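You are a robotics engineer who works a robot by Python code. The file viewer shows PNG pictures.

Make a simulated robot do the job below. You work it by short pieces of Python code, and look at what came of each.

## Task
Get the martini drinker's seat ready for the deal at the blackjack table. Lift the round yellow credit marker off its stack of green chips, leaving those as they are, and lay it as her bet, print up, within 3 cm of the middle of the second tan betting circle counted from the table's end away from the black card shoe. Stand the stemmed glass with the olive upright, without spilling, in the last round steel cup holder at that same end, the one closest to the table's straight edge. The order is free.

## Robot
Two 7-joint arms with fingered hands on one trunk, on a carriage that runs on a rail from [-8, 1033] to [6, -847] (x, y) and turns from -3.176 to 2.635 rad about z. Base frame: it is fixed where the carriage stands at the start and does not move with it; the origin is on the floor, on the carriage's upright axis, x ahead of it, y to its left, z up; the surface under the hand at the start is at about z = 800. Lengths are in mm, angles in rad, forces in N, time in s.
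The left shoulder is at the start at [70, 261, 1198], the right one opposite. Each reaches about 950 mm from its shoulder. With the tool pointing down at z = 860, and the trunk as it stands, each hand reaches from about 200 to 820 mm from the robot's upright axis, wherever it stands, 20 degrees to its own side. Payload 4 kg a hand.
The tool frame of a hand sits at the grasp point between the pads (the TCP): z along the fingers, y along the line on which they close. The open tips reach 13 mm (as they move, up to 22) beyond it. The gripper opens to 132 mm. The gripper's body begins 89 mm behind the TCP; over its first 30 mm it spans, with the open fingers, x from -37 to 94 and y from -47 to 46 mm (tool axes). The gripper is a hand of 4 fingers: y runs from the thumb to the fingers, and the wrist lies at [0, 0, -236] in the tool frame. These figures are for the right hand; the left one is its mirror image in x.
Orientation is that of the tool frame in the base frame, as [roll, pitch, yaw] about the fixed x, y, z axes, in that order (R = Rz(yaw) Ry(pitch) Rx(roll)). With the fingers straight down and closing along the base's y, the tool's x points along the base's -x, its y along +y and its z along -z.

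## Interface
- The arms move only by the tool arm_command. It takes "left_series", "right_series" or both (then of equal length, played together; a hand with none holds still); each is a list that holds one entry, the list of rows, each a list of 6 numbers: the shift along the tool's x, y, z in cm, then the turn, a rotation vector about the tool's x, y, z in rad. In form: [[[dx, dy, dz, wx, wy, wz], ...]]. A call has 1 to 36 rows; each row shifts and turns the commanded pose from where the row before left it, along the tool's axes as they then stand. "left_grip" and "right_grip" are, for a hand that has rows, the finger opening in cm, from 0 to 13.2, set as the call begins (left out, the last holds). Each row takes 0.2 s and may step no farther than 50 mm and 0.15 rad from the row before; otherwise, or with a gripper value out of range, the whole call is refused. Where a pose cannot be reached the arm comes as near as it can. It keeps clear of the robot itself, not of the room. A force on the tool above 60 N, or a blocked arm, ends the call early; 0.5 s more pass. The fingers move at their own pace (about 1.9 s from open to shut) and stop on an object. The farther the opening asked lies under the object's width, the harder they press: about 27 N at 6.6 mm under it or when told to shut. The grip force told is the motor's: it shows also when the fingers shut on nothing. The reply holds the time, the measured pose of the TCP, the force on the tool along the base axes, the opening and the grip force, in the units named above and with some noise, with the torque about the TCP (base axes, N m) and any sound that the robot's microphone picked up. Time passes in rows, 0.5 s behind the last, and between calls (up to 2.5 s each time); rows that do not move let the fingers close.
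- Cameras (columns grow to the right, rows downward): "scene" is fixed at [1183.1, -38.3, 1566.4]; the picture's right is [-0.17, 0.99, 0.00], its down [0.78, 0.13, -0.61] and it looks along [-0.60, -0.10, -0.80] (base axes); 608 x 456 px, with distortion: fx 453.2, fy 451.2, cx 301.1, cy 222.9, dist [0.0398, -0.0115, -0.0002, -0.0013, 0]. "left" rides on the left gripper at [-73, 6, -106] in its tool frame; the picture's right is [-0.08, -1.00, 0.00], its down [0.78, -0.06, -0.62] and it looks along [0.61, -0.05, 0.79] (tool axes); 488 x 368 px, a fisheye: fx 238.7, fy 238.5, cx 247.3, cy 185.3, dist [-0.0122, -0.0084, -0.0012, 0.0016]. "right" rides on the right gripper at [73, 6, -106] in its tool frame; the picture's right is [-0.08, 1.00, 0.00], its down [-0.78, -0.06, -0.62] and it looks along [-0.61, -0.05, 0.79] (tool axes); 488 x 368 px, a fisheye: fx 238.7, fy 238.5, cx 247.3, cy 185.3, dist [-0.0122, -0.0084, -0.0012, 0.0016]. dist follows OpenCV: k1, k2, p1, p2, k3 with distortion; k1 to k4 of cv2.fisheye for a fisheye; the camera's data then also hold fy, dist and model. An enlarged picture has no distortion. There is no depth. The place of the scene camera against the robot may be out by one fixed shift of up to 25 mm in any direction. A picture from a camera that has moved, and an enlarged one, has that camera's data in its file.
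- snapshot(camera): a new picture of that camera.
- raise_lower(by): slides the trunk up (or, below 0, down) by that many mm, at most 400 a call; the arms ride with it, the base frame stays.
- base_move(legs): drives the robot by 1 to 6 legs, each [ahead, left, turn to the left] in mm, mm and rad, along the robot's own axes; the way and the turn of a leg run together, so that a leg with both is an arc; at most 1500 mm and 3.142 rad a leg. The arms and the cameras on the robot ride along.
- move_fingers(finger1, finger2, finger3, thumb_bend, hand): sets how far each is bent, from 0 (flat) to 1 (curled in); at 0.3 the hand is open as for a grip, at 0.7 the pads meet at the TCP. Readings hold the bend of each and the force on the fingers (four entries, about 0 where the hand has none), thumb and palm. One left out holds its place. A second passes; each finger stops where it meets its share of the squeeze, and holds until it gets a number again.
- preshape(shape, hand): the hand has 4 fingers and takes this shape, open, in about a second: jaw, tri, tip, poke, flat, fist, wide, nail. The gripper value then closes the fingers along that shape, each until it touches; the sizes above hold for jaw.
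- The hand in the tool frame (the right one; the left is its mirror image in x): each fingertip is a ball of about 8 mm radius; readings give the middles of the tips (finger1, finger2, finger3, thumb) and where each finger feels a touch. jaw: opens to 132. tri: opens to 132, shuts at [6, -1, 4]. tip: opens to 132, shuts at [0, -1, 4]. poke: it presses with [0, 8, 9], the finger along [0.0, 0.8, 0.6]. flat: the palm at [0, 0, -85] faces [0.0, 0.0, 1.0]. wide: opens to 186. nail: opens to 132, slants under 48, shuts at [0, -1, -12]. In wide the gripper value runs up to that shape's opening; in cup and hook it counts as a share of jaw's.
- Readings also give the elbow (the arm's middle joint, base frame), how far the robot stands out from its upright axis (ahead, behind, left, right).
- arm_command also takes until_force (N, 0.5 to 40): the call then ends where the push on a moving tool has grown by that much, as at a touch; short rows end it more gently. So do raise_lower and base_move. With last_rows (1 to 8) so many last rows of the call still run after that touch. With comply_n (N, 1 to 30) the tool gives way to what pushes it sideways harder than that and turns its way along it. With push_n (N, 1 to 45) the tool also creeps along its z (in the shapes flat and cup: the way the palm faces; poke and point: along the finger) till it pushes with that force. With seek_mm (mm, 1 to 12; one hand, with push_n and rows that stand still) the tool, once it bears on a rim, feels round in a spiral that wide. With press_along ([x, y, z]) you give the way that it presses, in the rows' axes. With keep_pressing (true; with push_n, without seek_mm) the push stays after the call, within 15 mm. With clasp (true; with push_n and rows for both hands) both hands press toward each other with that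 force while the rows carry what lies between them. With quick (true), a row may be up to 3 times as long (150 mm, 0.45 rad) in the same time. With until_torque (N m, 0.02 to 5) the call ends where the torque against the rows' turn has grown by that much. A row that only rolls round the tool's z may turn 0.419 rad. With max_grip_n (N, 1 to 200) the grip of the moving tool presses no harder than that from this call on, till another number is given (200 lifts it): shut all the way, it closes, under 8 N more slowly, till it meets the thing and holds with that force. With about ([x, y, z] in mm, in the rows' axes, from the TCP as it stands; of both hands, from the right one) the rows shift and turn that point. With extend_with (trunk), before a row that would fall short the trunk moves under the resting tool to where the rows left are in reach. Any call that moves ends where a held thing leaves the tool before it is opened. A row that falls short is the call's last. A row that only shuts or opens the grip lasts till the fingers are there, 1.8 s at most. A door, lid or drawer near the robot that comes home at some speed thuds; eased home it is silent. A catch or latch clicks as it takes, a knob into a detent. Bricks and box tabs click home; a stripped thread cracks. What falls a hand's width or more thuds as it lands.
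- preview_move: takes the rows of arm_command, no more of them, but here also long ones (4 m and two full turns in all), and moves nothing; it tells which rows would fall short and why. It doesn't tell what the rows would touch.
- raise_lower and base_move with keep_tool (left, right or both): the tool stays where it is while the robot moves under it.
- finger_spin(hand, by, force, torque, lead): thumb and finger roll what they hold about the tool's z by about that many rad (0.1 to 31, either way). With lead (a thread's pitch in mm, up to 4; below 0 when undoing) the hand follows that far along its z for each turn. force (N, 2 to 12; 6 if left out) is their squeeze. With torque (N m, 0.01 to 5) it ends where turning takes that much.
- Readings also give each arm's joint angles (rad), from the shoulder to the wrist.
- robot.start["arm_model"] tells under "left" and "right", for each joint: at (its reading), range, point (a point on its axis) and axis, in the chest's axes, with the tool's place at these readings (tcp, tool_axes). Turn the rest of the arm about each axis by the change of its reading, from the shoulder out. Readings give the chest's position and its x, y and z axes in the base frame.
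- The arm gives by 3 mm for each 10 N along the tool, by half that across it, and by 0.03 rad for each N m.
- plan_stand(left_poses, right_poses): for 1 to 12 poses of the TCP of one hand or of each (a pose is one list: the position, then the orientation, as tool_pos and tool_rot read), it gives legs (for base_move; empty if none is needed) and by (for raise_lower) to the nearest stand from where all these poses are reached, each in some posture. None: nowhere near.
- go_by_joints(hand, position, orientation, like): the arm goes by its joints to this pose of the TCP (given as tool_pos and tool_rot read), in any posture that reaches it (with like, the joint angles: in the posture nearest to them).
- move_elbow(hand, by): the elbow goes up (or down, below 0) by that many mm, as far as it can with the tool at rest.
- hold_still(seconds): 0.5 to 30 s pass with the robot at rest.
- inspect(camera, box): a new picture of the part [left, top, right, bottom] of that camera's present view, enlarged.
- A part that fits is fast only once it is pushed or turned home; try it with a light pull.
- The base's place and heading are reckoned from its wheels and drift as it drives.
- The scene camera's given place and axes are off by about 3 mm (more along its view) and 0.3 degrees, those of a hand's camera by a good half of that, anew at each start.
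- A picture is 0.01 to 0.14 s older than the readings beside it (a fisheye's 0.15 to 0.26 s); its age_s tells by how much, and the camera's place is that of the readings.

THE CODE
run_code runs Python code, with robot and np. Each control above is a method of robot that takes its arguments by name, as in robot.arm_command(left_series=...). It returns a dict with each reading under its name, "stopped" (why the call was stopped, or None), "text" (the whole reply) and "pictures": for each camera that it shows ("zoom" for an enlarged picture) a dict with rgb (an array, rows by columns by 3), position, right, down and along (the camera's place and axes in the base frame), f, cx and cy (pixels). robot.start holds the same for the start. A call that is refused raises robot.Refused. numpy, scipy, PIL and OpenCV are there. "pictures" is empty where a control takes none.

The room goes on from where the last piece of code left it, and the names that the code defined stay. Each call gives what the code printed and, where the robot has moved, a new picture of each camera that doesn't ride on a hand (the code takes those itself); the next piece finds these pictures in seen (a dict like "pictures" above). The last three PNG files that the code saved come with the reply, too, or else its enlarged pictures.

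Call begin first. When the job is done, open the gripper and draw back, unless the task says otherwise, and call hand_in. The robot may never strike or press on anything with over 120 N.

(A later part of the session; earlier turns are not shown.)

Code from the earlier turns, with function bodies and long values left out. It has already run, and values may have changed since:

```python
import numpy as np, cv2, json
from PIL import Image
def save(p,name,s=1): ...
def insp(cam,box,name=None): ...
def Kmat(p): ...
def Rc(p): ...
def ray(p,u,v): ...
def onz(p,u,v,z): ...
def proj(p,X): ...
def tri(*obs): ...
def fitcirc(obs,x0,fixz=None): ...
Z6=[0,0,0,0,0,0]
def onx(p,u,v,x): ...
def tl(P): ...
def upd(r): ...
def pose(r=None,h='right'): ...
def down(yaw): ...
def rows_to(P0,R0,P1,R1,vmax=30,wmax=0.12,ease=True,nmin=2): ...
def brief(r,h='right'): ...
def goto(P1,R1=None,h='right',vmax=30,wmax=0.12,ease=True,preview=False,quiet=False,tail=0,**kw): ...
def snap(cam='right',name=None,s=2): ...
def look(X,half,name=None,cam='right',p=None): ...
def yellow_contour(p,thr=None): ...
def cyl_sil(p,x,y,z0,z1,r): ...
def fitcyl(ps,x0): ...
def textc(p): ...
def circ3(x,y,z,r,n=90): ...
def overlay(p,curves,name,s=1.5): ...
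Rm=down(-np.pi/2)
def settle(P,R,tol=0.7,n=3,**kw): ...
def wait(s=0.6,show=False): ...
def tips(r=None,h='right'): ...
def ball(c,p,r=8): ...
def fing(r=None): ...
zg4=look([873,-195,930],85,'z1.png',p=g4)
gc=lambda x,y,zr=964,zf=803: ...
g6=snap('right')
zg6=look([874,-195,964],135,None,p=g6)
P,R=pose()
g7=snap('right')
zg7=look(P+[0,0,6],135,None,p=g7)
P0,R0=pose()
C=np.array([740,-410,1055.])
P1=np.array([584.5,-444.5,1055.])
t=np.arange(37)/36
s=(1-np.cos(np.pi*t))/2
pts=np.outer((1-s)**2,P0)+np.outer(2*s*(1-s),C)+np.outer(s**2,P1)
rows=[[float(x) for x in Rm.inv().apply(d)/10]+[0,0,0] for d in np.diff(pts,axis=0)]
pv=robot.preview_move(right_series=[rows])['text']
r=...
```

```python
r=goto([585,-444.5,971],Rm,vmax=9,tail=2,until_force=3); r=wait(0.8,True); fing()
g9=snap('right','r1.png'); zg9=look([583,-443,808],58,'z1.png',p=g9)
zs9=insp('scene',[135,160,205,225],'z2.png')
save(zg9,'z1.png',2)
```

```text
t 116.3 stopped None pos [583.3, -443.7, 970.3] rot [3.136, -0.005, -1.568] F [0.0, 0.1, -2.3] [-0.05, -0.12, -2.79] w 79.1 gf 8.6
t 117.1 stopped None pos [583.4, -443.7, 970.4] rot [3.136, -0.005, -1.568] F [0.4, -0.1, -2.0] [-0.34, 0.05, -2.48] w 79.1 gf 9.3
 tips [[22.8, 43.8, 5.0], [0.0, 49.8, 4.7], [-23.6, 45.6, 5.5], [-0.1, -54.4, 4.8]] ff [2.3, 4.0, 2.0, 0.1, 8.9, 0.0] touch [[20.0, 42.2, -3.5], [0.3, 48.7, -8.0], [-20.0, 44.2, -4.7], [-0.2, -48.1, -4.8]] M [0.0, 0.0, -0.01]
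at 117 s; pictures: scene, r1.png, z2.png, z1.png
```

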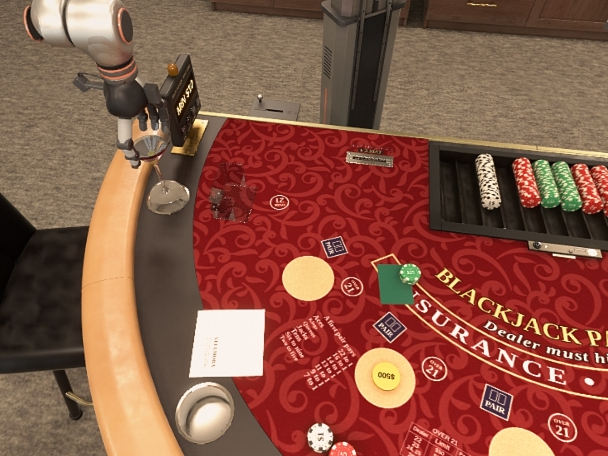

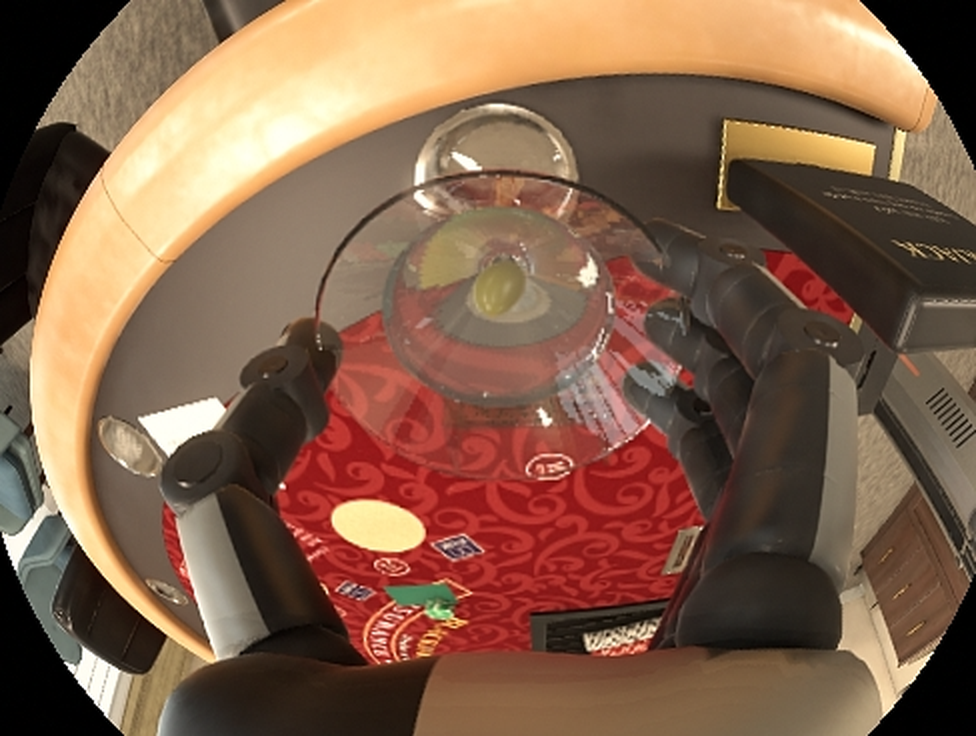

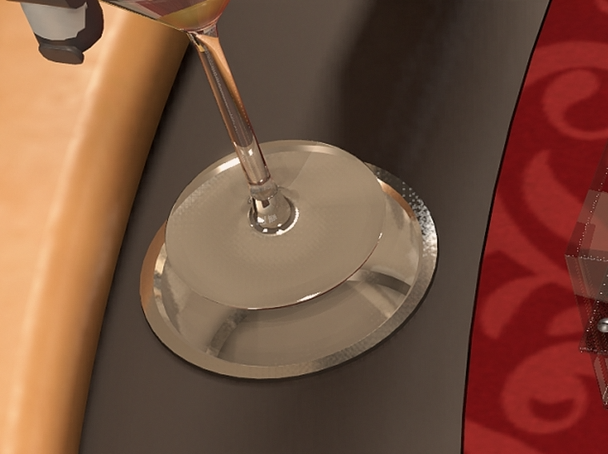

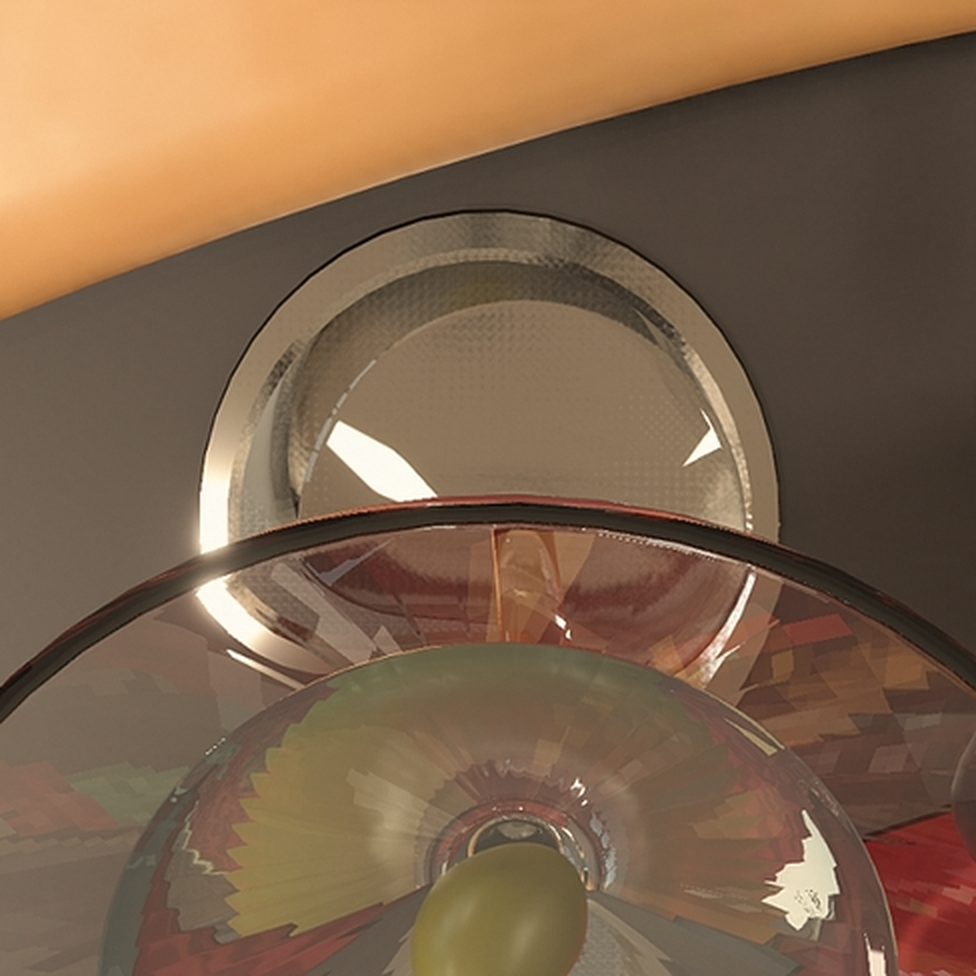

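```python
h=lambda L:[(u/2,v/2) for u,v in L]
Hh=fitcirc([(zg9,h([(199,510),(779,510),(490,210),(280,305),(700,305)]))],[583,-443,47],804)[0]
Hs=fitcirc([(zs9,[(139,285),(438,243),(262,378),(400,180),(170,348),(400,328)])],[589,-437,47],804)[0]
print('holder',Hh,Hs)
for z in (812,815,818,821):
    Fh=fitcirc([(zg9,h([(302,500),(522,300),(372,362),(335,412),(742,500),(700,400)]))],[580,-443,35],z)[0]
    Fs=fitcirc([(zs9,[(166,238),(385,208),(298,140),(258,309),(350,276),(200,174)])],[586,-437,35],z)[0]
    print(z,'hand',Fh-Hh,Fh[2],'scene',Fs-Hs,Fs[2])
```

```text
holder [ 583.  -443.4   47.4] [ 591.2 -435.2   46.4]
812 hand [ -5.   -1.2 -12.1] 35.26344182078371 scene [ -9.4  -6.  -11.6] 34.802275225933435
815 hand [ -5.   -2.  -12.5] 34.864383632109806 scene [ -7.1  -4.4 -11.7] 34.66387805574797
818 hand [ -5.   -2.9 -12.9] 34.465325437655686 scene [ -4.7  -2.8 -11.9] 34.52548088558107
821 hand [ -5.   -3.7 -13.3] 34.06626723377147 scene [ -2.3  -1.2 -12. ] 34.387083715384705
at 117 s; pictures: none, as the robot has not moved
```

```python
P,R=pose(); print('tool z',np.round(R.apply([0,0,1])*1000,1))
rimpts=[(315/2,320/2),(500/2,170/2),(370/2,208/2),(620/2,208/2),(500/2,480/2),(380/2,443/2),(620/2,447/2)]
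for z in (975,977,979): print(z,fitcirc([(g9,rimpts)],[583,-443,50],z))
zs10=insp('scene',[110,110,200,220],'z2.png')
zg10=look(P+[0,0,6],135,None,p=g9)
_=overlay(zg10,[circ3(583,-443.4,977,49.7),circ3(578,-446.3,818,34.5)],'o.png',2)
```

```text
tool z [   -5.6    -5.  -1000. ]
975 (array([ 582.8, -442.2,   51.1]), array([-0.1, -0.4,  1.3, -0.9, -0.4, -0.5,  1. ]))
977 (array([ 582.7, -443.7,   50.1]), array([-0.1, -0.3,  1.2, -0.9, -0.4, -0.5,  0.9]))
979 (array([ 582.7, -445.2,   49.1]), array([-0.1, -0.3,  1.2, -0.8, -0.4, -0.5,  0.9]))
at 117 s; pictures: z2.png, o.png
```

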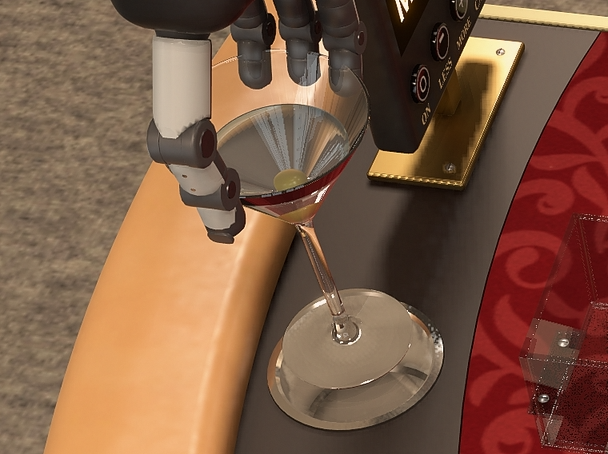

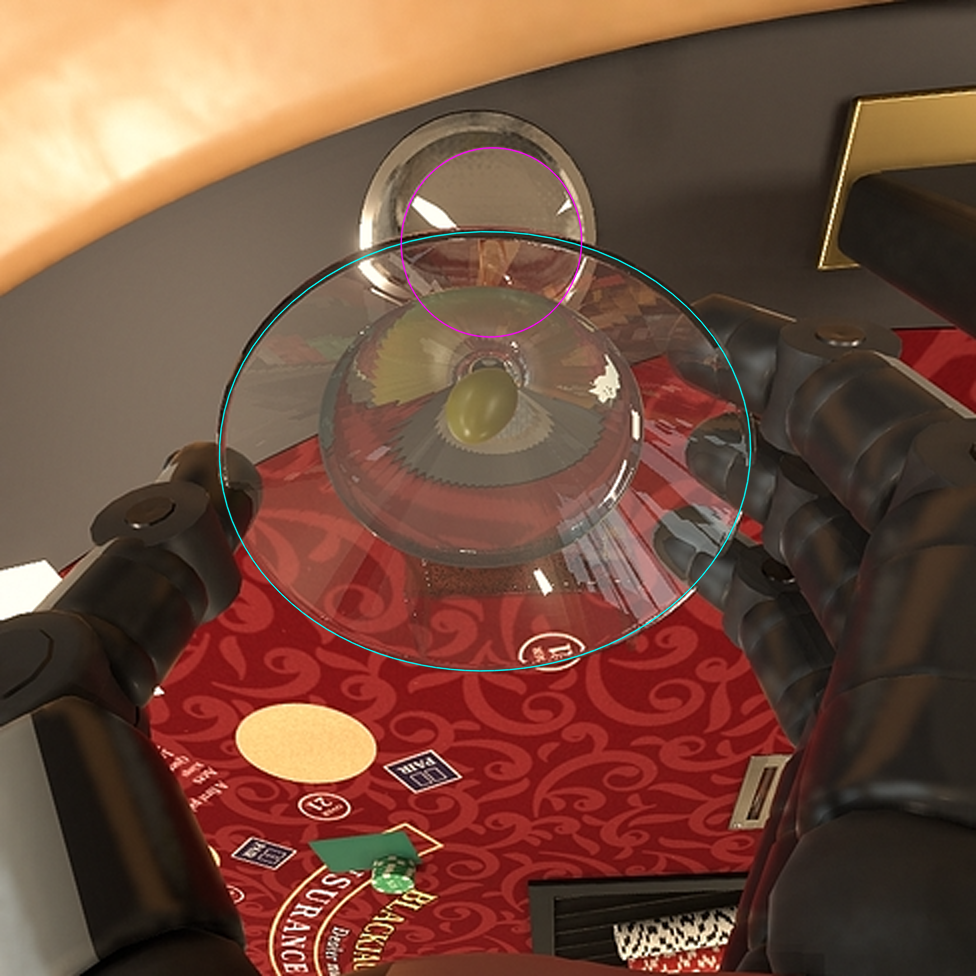

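```python
P,R=pose(); w=R.inv().apply(np.array([0.018,-0.030,0]))
n=6; rows=[[0,0,0]+[float(x) for x in w/n]]*n
r=upd(robot.arm_command(right_series=[rows+[Z6]*2])); r=wait(0.8,True); fing()
g11=snap('right'); zg11=look([583,-443,808],58,None,p=g11); save(zg11,'z1.png',2)
zs11=insp('scene',[135,160,205,225],'z2.png')
```

```text
t 119.8 stopped None pos [585.5, -444.5, 970.9] rot [-3.108, 0.013, -1.567] F [0.8, 0.8, -1.6] [-0.31, 0.01, -2.44] w 79.4 gf 9.1
 tips [[22.8, 43.8, 5.0], [0.0, 49.8, 4.7], [-23.6, 45.6, 5.5], [-0.1, -54.4, 4.8]] ff [2.2, 4.1, 2.1, 0.0, 8.7, 0.0] touch [[20.1, 42.2, -4.2], [0.5, 48.9, -8.4], [-19.5, 44.2, -4.5], [0.2, -47.5, -4.7]] M [0.02, -0.02, 0.0]
at 120 s; pictures: scene, z1.png, z2.png
```

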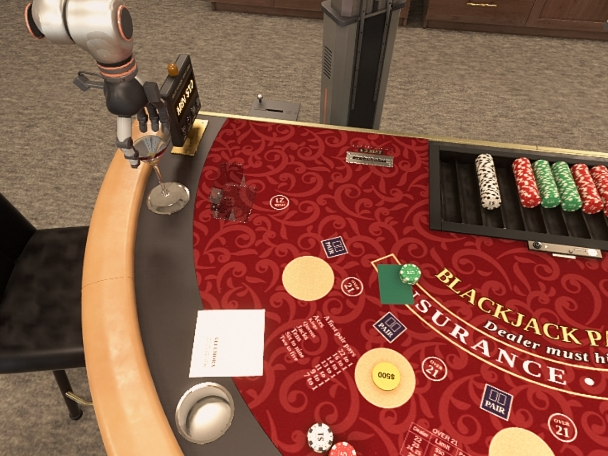

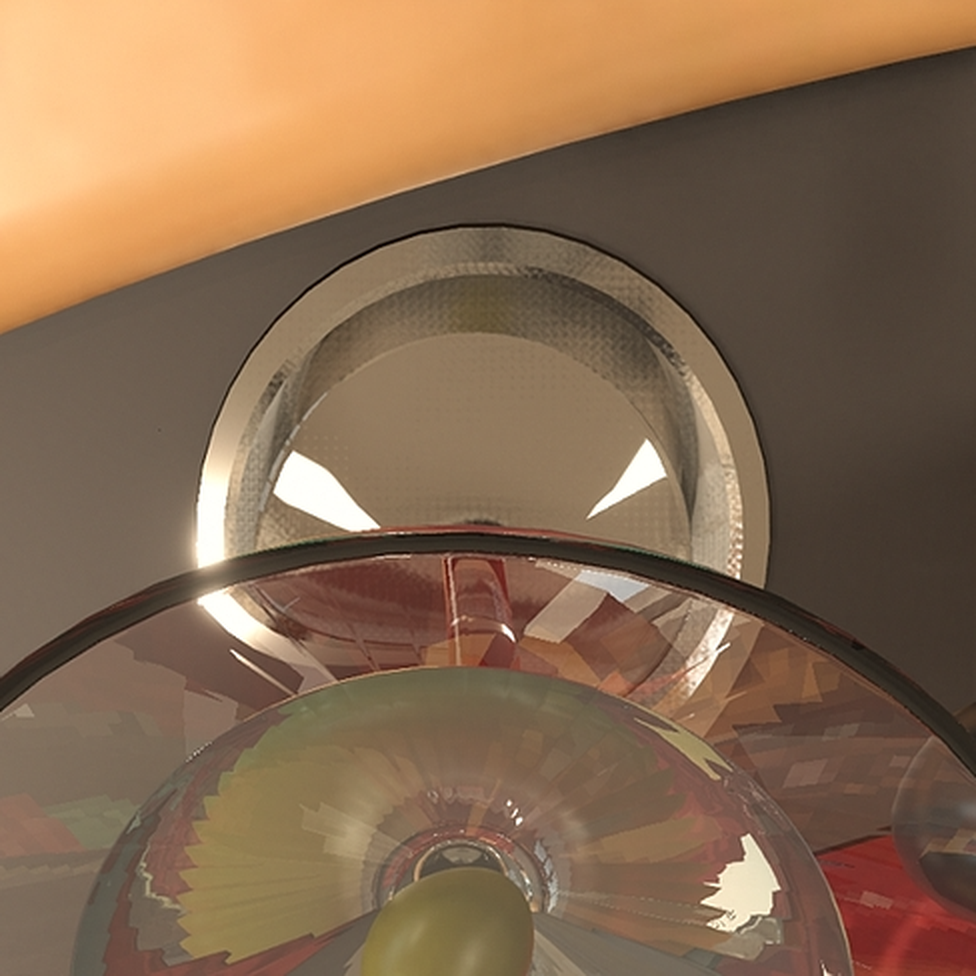

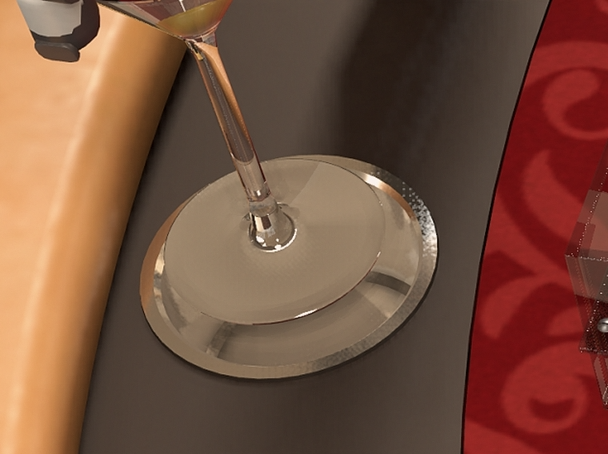

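```python
Hh=fitcirc([(zg11,h([(195,525),(771,525),(485,224),(275,319),(690,312)]))],[583,-443,47],804)[0]
Fh=fitcirc([(zg11,h([(257,535),(692,535),(478,333),(292,432),(660,430)]))],[580,-443,35],818)[0]
Fs=fitcirc([(zs11,[(165,254),(385,224),(297,159),(257,324),(350,292),(200,189)])],[586,-437,35],818)[0]
print(Hh,Fh-Hh,Fs-Hs)
off=((Fh-Hh)[:2]+(Fs-Hs)[:2])/2; print(off)
def shift(dv,n,ease=True,tail=0,**kw):
    P,R=pose(); t=np.arange(n+1)/n; s=(1-np.cos(np.pi*t))/2 if ease else t
    d=R.inv().apply(np.array(dv,float))/10
    rows=[[float(x) for x in d*k]+[0,0,0] for k in np.diff(s)]+[Z6]*tail
    r=upd(robot.arm_command(right_series=[rows],**kw)); brief(r); return r
if np.linalg.norm(off)<4:
    r=shift([-off[0],-off[1],-30],14,tail=1,until_force=2.5); r=wait(0.8,True); fing()
    g12=snap('right'); zg12=look([583,-443,800],64,None,p=g12); save(zg12,'z1.png',2)
    zs12=insp('scene',[135,160,205,225],'z2.png')
```

```text
[ 582.9 -442.    47.4] [  0.9  -1.2 -12.8] [  2.   -0.7 -12.2]
[ 1.5 -1. ]
t 123.0 stopped None pos [583.1, -444.4, 941.8] rot [-3.105, 0.012, -1.567] F [0.8, 0.4, -2.0] None w 78.6 gf 8.6
t 123.8 stopped None pos [583.0, -444.5, 941.9] rot [-3.106, 0.012, -1.567] F [-0.6, 0.0, -2.4] [-0.15, 0.19, -2.19] w 78.6 gf 8.3
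 tips [[22.8, 43.8, 5.0], [0.0, 49.8, 4.7], [-23.6, 45.6, 5.5], [-0.1, -54.4, 4.8]] ff [2.6, 4.7, 2.3, 0.0, 10.0, 0.0] touch [[19.9, 42.7, -3.5], [-0.4, 49.2, -8.9], [-21.1, 44.5, -5.5], [-0.8, -46.8, -3.6]] M [0.02, 0.0, 0.01]
at 124 s; pictures: scene, z1.png, z2.png
```

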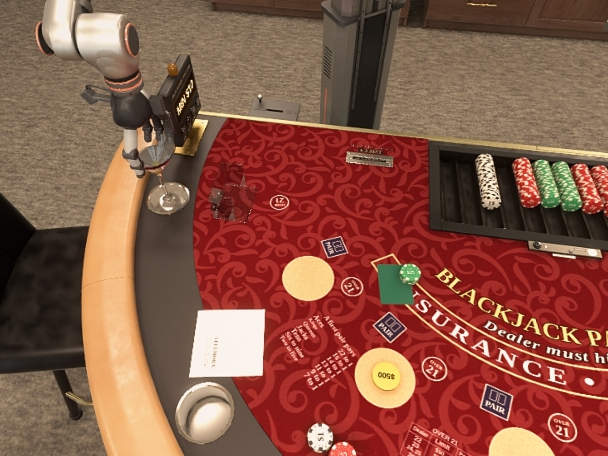

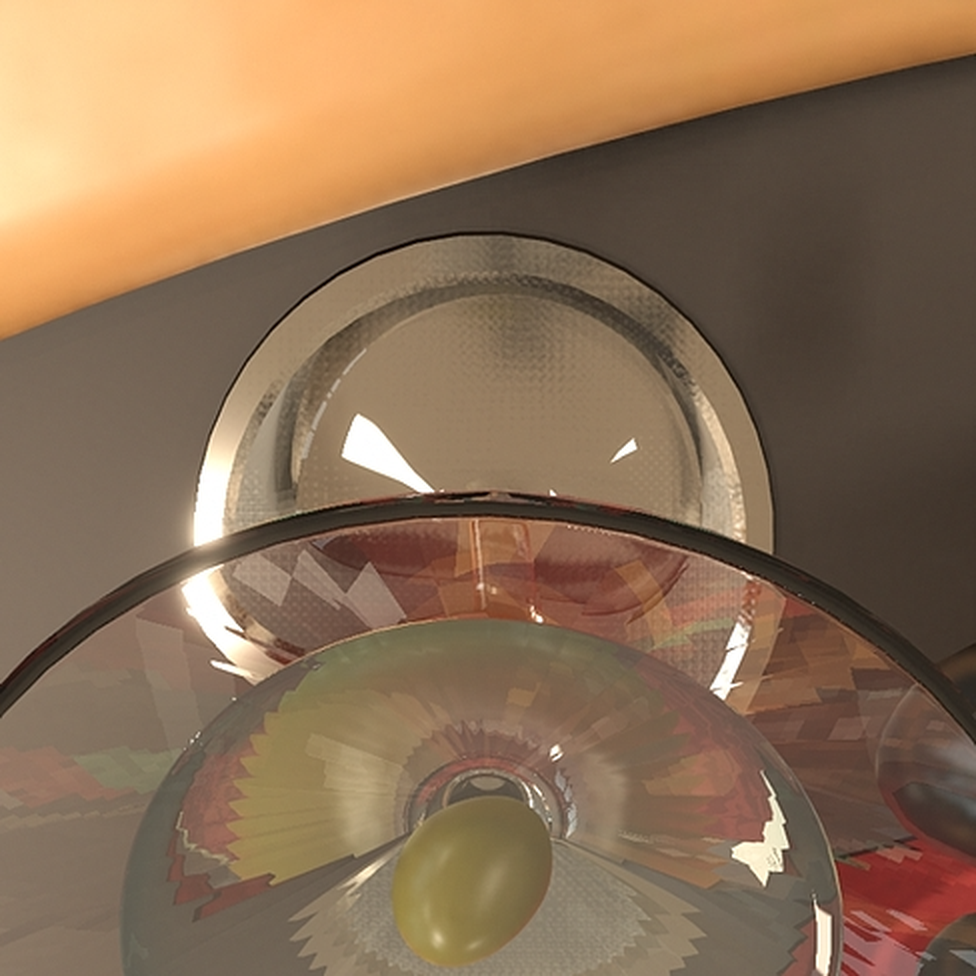

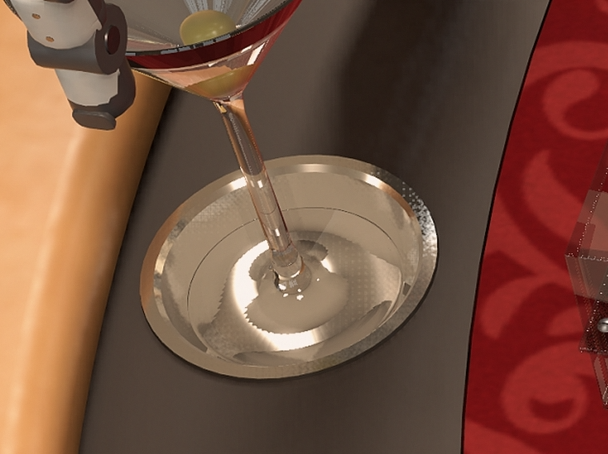

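```python
Hh=fitcirc([(zg12,h([(193,535),(776,535),(490,232),(275,325),(693,320)]))],[583,-443,47],804)[0]
Fh=fitcirc([(zg12,h([(298,500),(700,500),(500,293),(330,390),(353,360),(660,375)]))],[580,-443,35],789)[0]
off=(Fh-Hh)[:2]; print(Hh,Fh,off)
r=shift([-off[0],-off[1],-21],12,tail=1,until_force=2.5); r=wait(0.6,True); fing()
if not r['stopped']:
    r=shift([0,0,-18],24,ease=False,until_force=2.5); r=wait(1.0,True); fing()
g13=snap('right'); zg13=look([583,-443,795],72,None,p=g13); save(zg13,'z1.png',2)
zs13=insp('scene',[120,130,210,225],'z2.png')
```

```text
[ 583.  -442.5   47.8] [ 580.4 -445.8   34.4] [-2.5 -3.3]
t 126.6 stopped None pos [586.8, -441.2, 920.2] rot [-3.106, 0.012, -1.568] F [-0.2, 0.2, -2.5] None w 78.6 gf 9.6
t 127.2 stopped None pos [586.9, -441.0, 920.2] rot [-3.106, 0.014, -1.568] F [0.3, 0.3, -2.1] [0.08, 0.46, -2.21] w 78.6 gf 9.2
 tips [[22.8, 43.8, 5.0], [0.0, 49.8, 4.7], [-23.6, 45.6, 5.5], [-0.1, -54.4, 4.8]] ff [2.5, 4.8, 2.3, 0.0, 10.0, 0.0] touch [[19.6, 41.5, -3.8], [0.2, 48.6, -8.0], [-20.7, 43.7, -5.1], [-0.6, -47.3, -4.1]] M [0.0, 0.03, 0.0]
t 132.8 stopped stopped in row 24 (right hand): the force on the tool changed by as much as was asked; the commanded pose now lies on the row's line, as far along as the tool got pos [586.5, -440.6, 906.1] rot [-3.106, 0.014, -1.568] F [0.3, 0.3, -1.2] None w 78.1 gf 8.5
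t 133.8 stopped None pos [586.5, -440.6, 906.1] rot [-3.106, 0.014, -1.568] F [-0.2, -0.2, -1.2] [-0.29, 0.04, -1.61] w 78.1 gf 9.1
 tips [[22.6, 42.9, 5.1], [0.1, 49.5, 5.1], [-23.6, 45.6, 5.5], [0.0, -53.0, 4.2]] ff [2.0, 4.3, 2.3, 0.1, 9.0, 0.0] touch [[20.1, 41.4, -4.4], [0.2, 48.9, -9.8], [-21.2, 42.6, -4.5], [0.2, -47.2, -5.2]] M [-0.01, -0.03, 0.03]
at 134 s; pictures: scene, z1.png, z2.png
```

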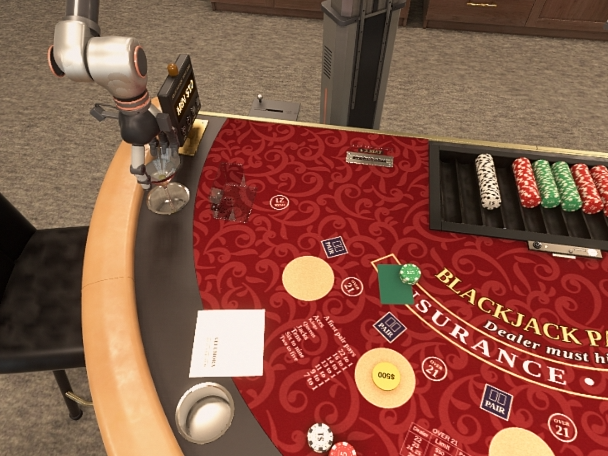

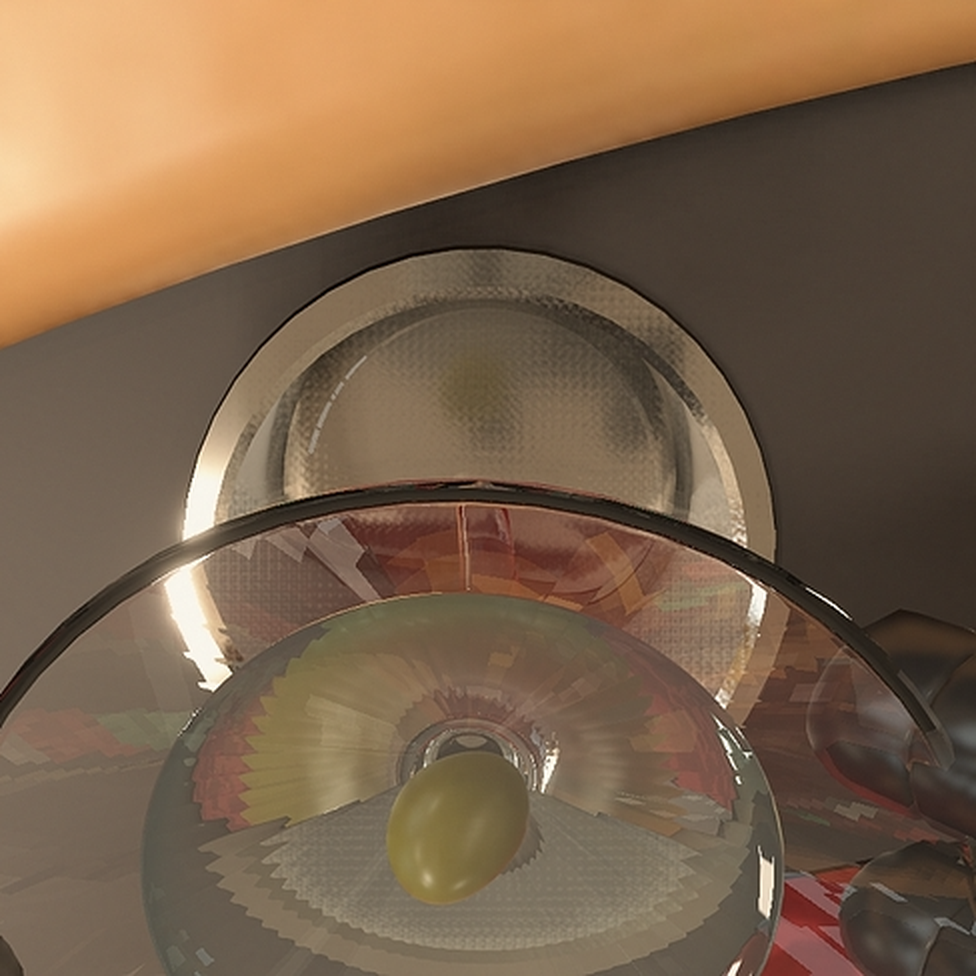

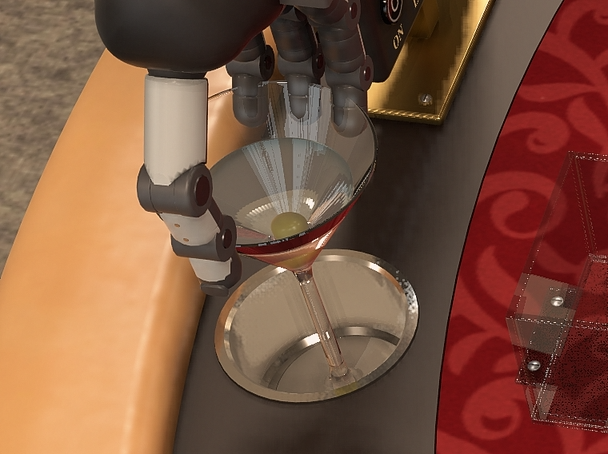

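```python
r=shift([0,0,-1.5],4,ease=False,tail=2); r=wait(1.5,True); fing()
```

```text
t 135.0 stopped None pos [585.7, -440.2, 905.2] rot [-3.1, 0.011, -1.569] F [0.6, -0.3, 0.8] [-0.06, -0.38, 1.05] w 77.9 gf 9.2
t 136.5 stopped None pos [585.7, -440.2, 905.2] rot [-3.1, 0.011, -1.569] F [0.2, -0.2, 1.6] [-0.09, 0.06, 1.35] w 77.9 gf 9.0
 tips [[22.6, 42.9, 5.1], [0.1, 49.5, 5.1], [-23.2, 44.3, 5.0], [0.0, -53.0, 4.2]] ff [1.8, 3.9, 2.2, 0.0, 8.7, 0.0] touch [[20.8, 40.5, -4.1], [0.0, 49.9, -8.9], [-20.7, 43.6, -6.1], [-0.1, -46.5, -5.6]] M [0.01, -0.11, -0.04]
at 137 s; pictures: scene
```

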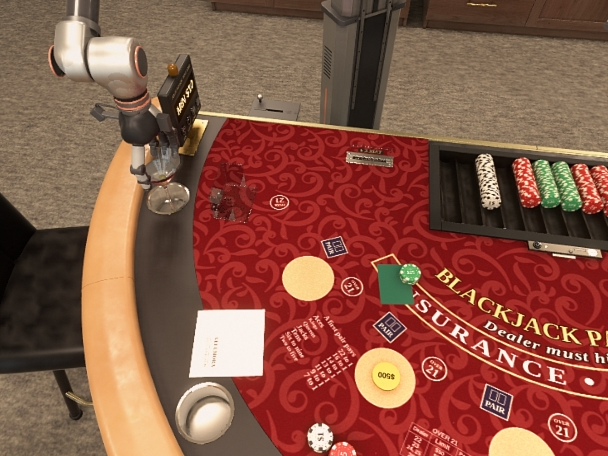

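```python
for w in (8.4,9.2,10.2,11.4,12.8):
    r=upd(robot.arm_command(right_series=[[Z6]*3],right_grip=w)); brief(r); fing()
g14=snap('right','r1.png')
zs14=insp('scene',[120,130,210,225],'z2.png')
```

```text
t 137.7 stopped None pos [587.0, -439.9, 903.8] rot [-3.104, 0.012, -1.568] F [-0.1, 0.5, 0.0] [-0.17, 0.11, 0.4] w 82.8 gf 0.1
 tips [[22.9, 46.1, 5.3], [0.0, 51.7, 5.2], [-23.3, 47.6, 6.1], [0.4, -54.8, 4.2]] ff [0.0, 0.4, 0.1, 0.0, 0.1, 0.1] touch None M [0.04, -0.01, -0.03]
t 138.9 stopped None pos [587.1, -439.8, 903.9] rot [-3.104, 0.012, -1.568] F [-0.3, 0.6, -0.4] [0.01, 0.03, -0.13] w 92.8 gf 0.1
 tips [[22.8, 53.8, 5.8], [0.4, 55.5, 5.2], [-23.1, 54.3, 6.8], [0.1, -56.0, 3.9]] ff [0.1, 0.1, 0.1, 0.0, 0.1, 0.0] touch None M [0.0, 0.01, -0.04]
t 140.1 stopped None pos [587.1, -439.8, 903.9] rot [-3.104, 0.012, -1.568] F [-0.4, 0.4, -1.0] [0.07, 0.06, -0.18] w 100.8 gf 0.0
 tips [[22.8, 58.0, 5.6], [0.1, 59.1, 4.7], [-23.0, 57.6, 6.1], [0.4, -59.4, 3.8]] ff [0.0, 0.0, 0.1, 0.0, 0.0, 0.0] touch None M [0.01, -0.01, 0.02]
t 141.3 stopped None pos [587.1, -439.8, 903.9] rot [-3.104, 0.012, -1.568] F [-0.7, 0.8, 1.2] [-0.14, -0.13, -0.07] w 114.2 gf 0.1
 tips [[22.0, 65.5, 6.9], [0.4, 65.4, 4.7], [-22.6, 64.5, 6.7], [0.0, -67.5, 4.3]] ff [0.0, 0.0, 0.1, 0.0, 0.0, 0.0] touch None M [-0.03, -0.01, -0.02]
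t 142.5 stopped None pos [587.1, -439.8, 903.9] rot [-3.104, 0.012, -1.568] F [0.0, -0.5, -0.5] [0.03, -0.01, -0.08] w 129.2 gf 0.0
 tips [[23.2, 72.0, 6.8], [-0.2, 72.2, 5.2], [-23.9, 71.9, 6.8], [-0.8, -74.7, 4.4]] ff [0.1, 0.1, 0.0, 0.0, 0.0, 0.1] touch None M [0.03, 0.0, 0.01]
at 143 s; pictures: scene, r1.png, z2.png
```

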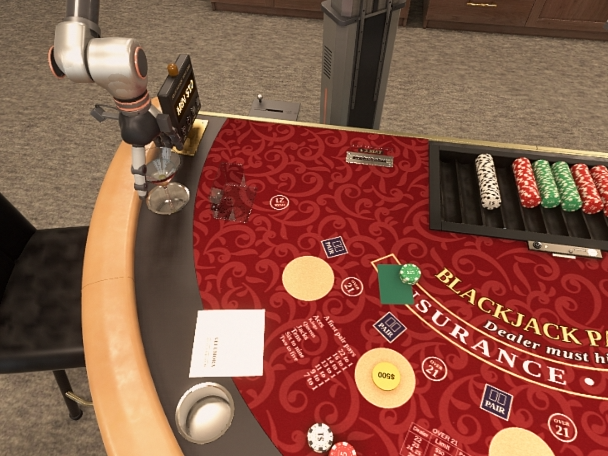

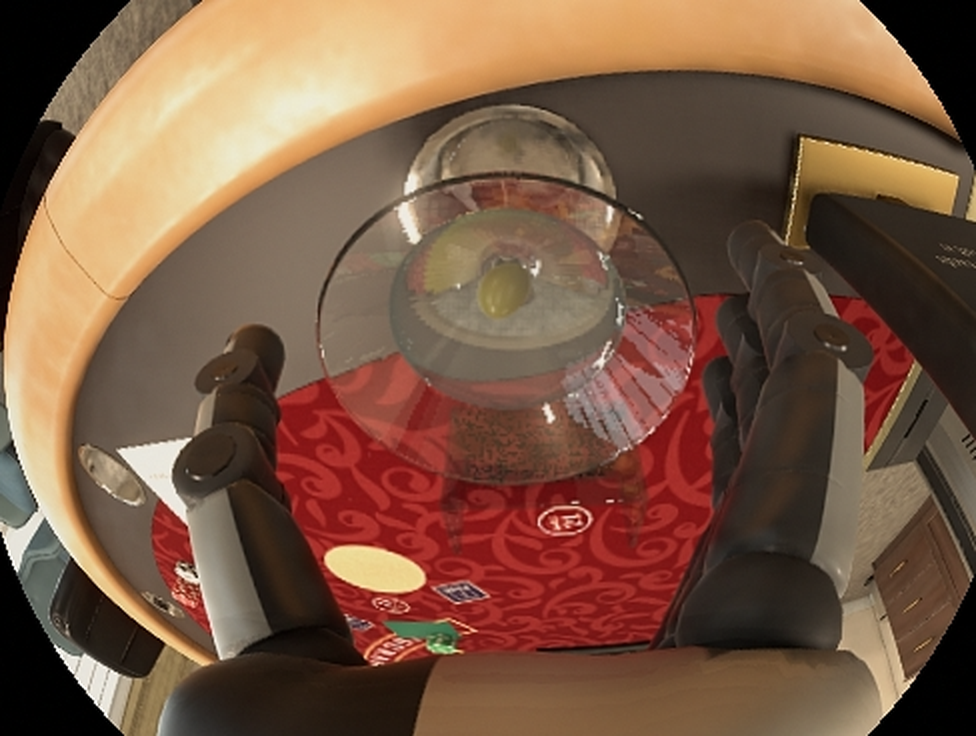

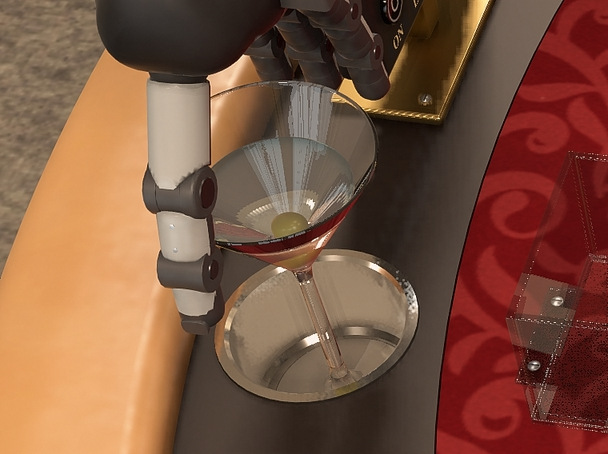

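```python
r=shift([0,0,50],10,until_force=3)
r=shift([0,0,120],10)
g15=snap('right'); zg15=look([583,-443,880],62,None,p=g15)
goto([600,-150,1120],down(-1.9),preview=True)
r=goto([600,-150,1120],down(-1.9),tail=2); r=wait(2.0,True)
zA=insp('scene',[120,130,215,225]); zB=insp('scene',[330,240,450,420]); zC=insp('scene',[150,270,330,450])
Image.fromarray(np.hstack([np.asarray(z['rgb']).astype(np.uint8) for z in (zA,zB)])).save('f1.png')
save(zC,'f2.png'); save(zg15,'f3.png',1.5)
s=snap('scene')
t=textc(zB) if False else None
```

```text
t 145.2 stopped None pos [584.6, -440.5, 952.7] rot [-3.104, 0.012, -1.568] F [-0.3, 1.0, -0.1] None w 129.3 gf 0.1
t 147.6 stopped None pos [587.2, -441.5, 1072.8] rot [-3.107, 0.013, -1.569] F [-0.7, 0.3, 1.1] None w 129.3 gf 0.1
16 every row is in reach
right fingertips at the last pose, as now bent (base frame): [[524.0, -148.0, 1115.0], [532.0, -126.0, 1116.0], [539.0, -104.0, 1115.0], [670.0, -174.0, 1116.0]]
t 151.3 stopped None pos [599.8, -149.5, 1121.1] rot [3.141, 0.004, -1.899] F [0.6, 0.0, -0.4] [0.31, 0.09, 0.1] w 129.3 gf 0.1
t 153.3 stopped None pos [599.9, -149.5, 1121.1] rot [3.141, 0.004, -1.899] F [1.1, 0.3, 0.6] [0.05, -0.04, -0.17] w 129.3 gf 0.0
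at 153 s; pictures: scene, f1.png, f2.png, f3.png
```

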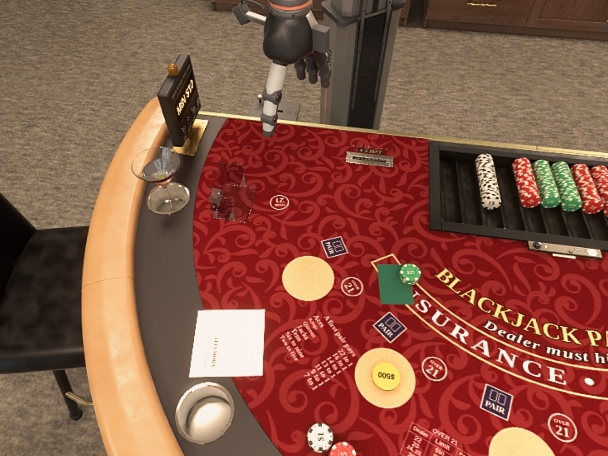

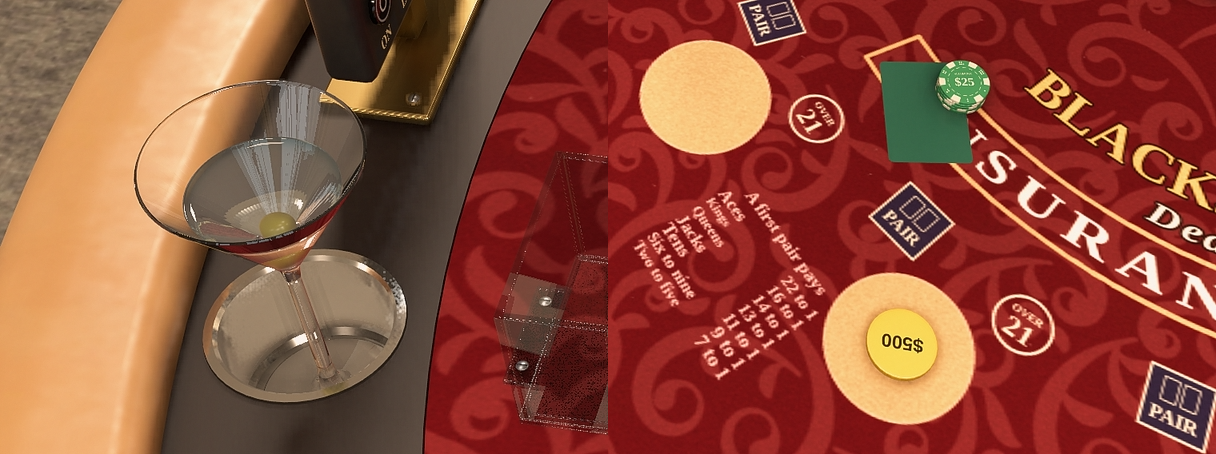

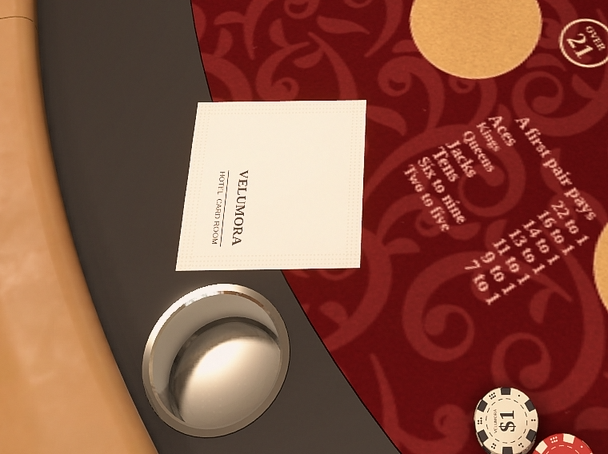

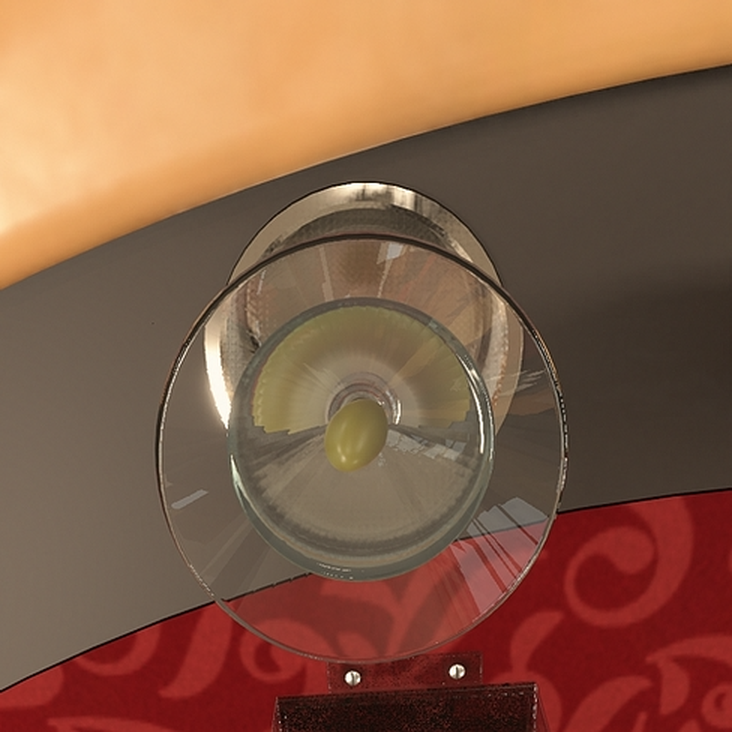

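```python
cc=fitcirc([(zB,[(823-608,345),(976-608,350),(897-608,272),(902-608,425)])],[906,60,50],801)[0]
mm=fitcirc([(zB,[(866-608,342),(938-608,343),(901-608,308),(903-608,378)])],[906,60,24],806)[0]
print('marker offset',np.hypot(*(mm-cc)[:2]))
k=1.5
rim=fitcirc([(zg15,[(156/k,450/k),(569/k,445/k),(365/k,234/k),(360/k,662/k)])],[583,-443,50],915)[0]
liq=fitcirc([(zg15,[(228/k,440/k),(495/k,440/k),(362/k,297/k),(360/k,581/k)])],[583,-443,33],890)[0]
hh=fitcirc([(zg15,[(203/k,365/k),(524/k,365/k),(365/k,181/k),(240/k,255/k)])],[583,-443,47],804)[0]
liq0=fitcirc([(zg4,[(287/2,590/2),(666/2,585/2),(478/2,397/2),(478/2,775/2)])],[874,-195,33],940)[0]
print('rim',rim,'holder',hh,'liquid radius now',liq[2],'before',liq0[2])
```

```text
marker offset 1.1733285294660454
rim [ 581.3 -441.5   49.2] holder [ 581.1 -439.9   51.8] liquid radius now 34.788310593431525 before 35.48648395780227
at 153 s; pictures: none, as the robot has not moved
```

Request:
hand_in()

```text
Handed in.
```

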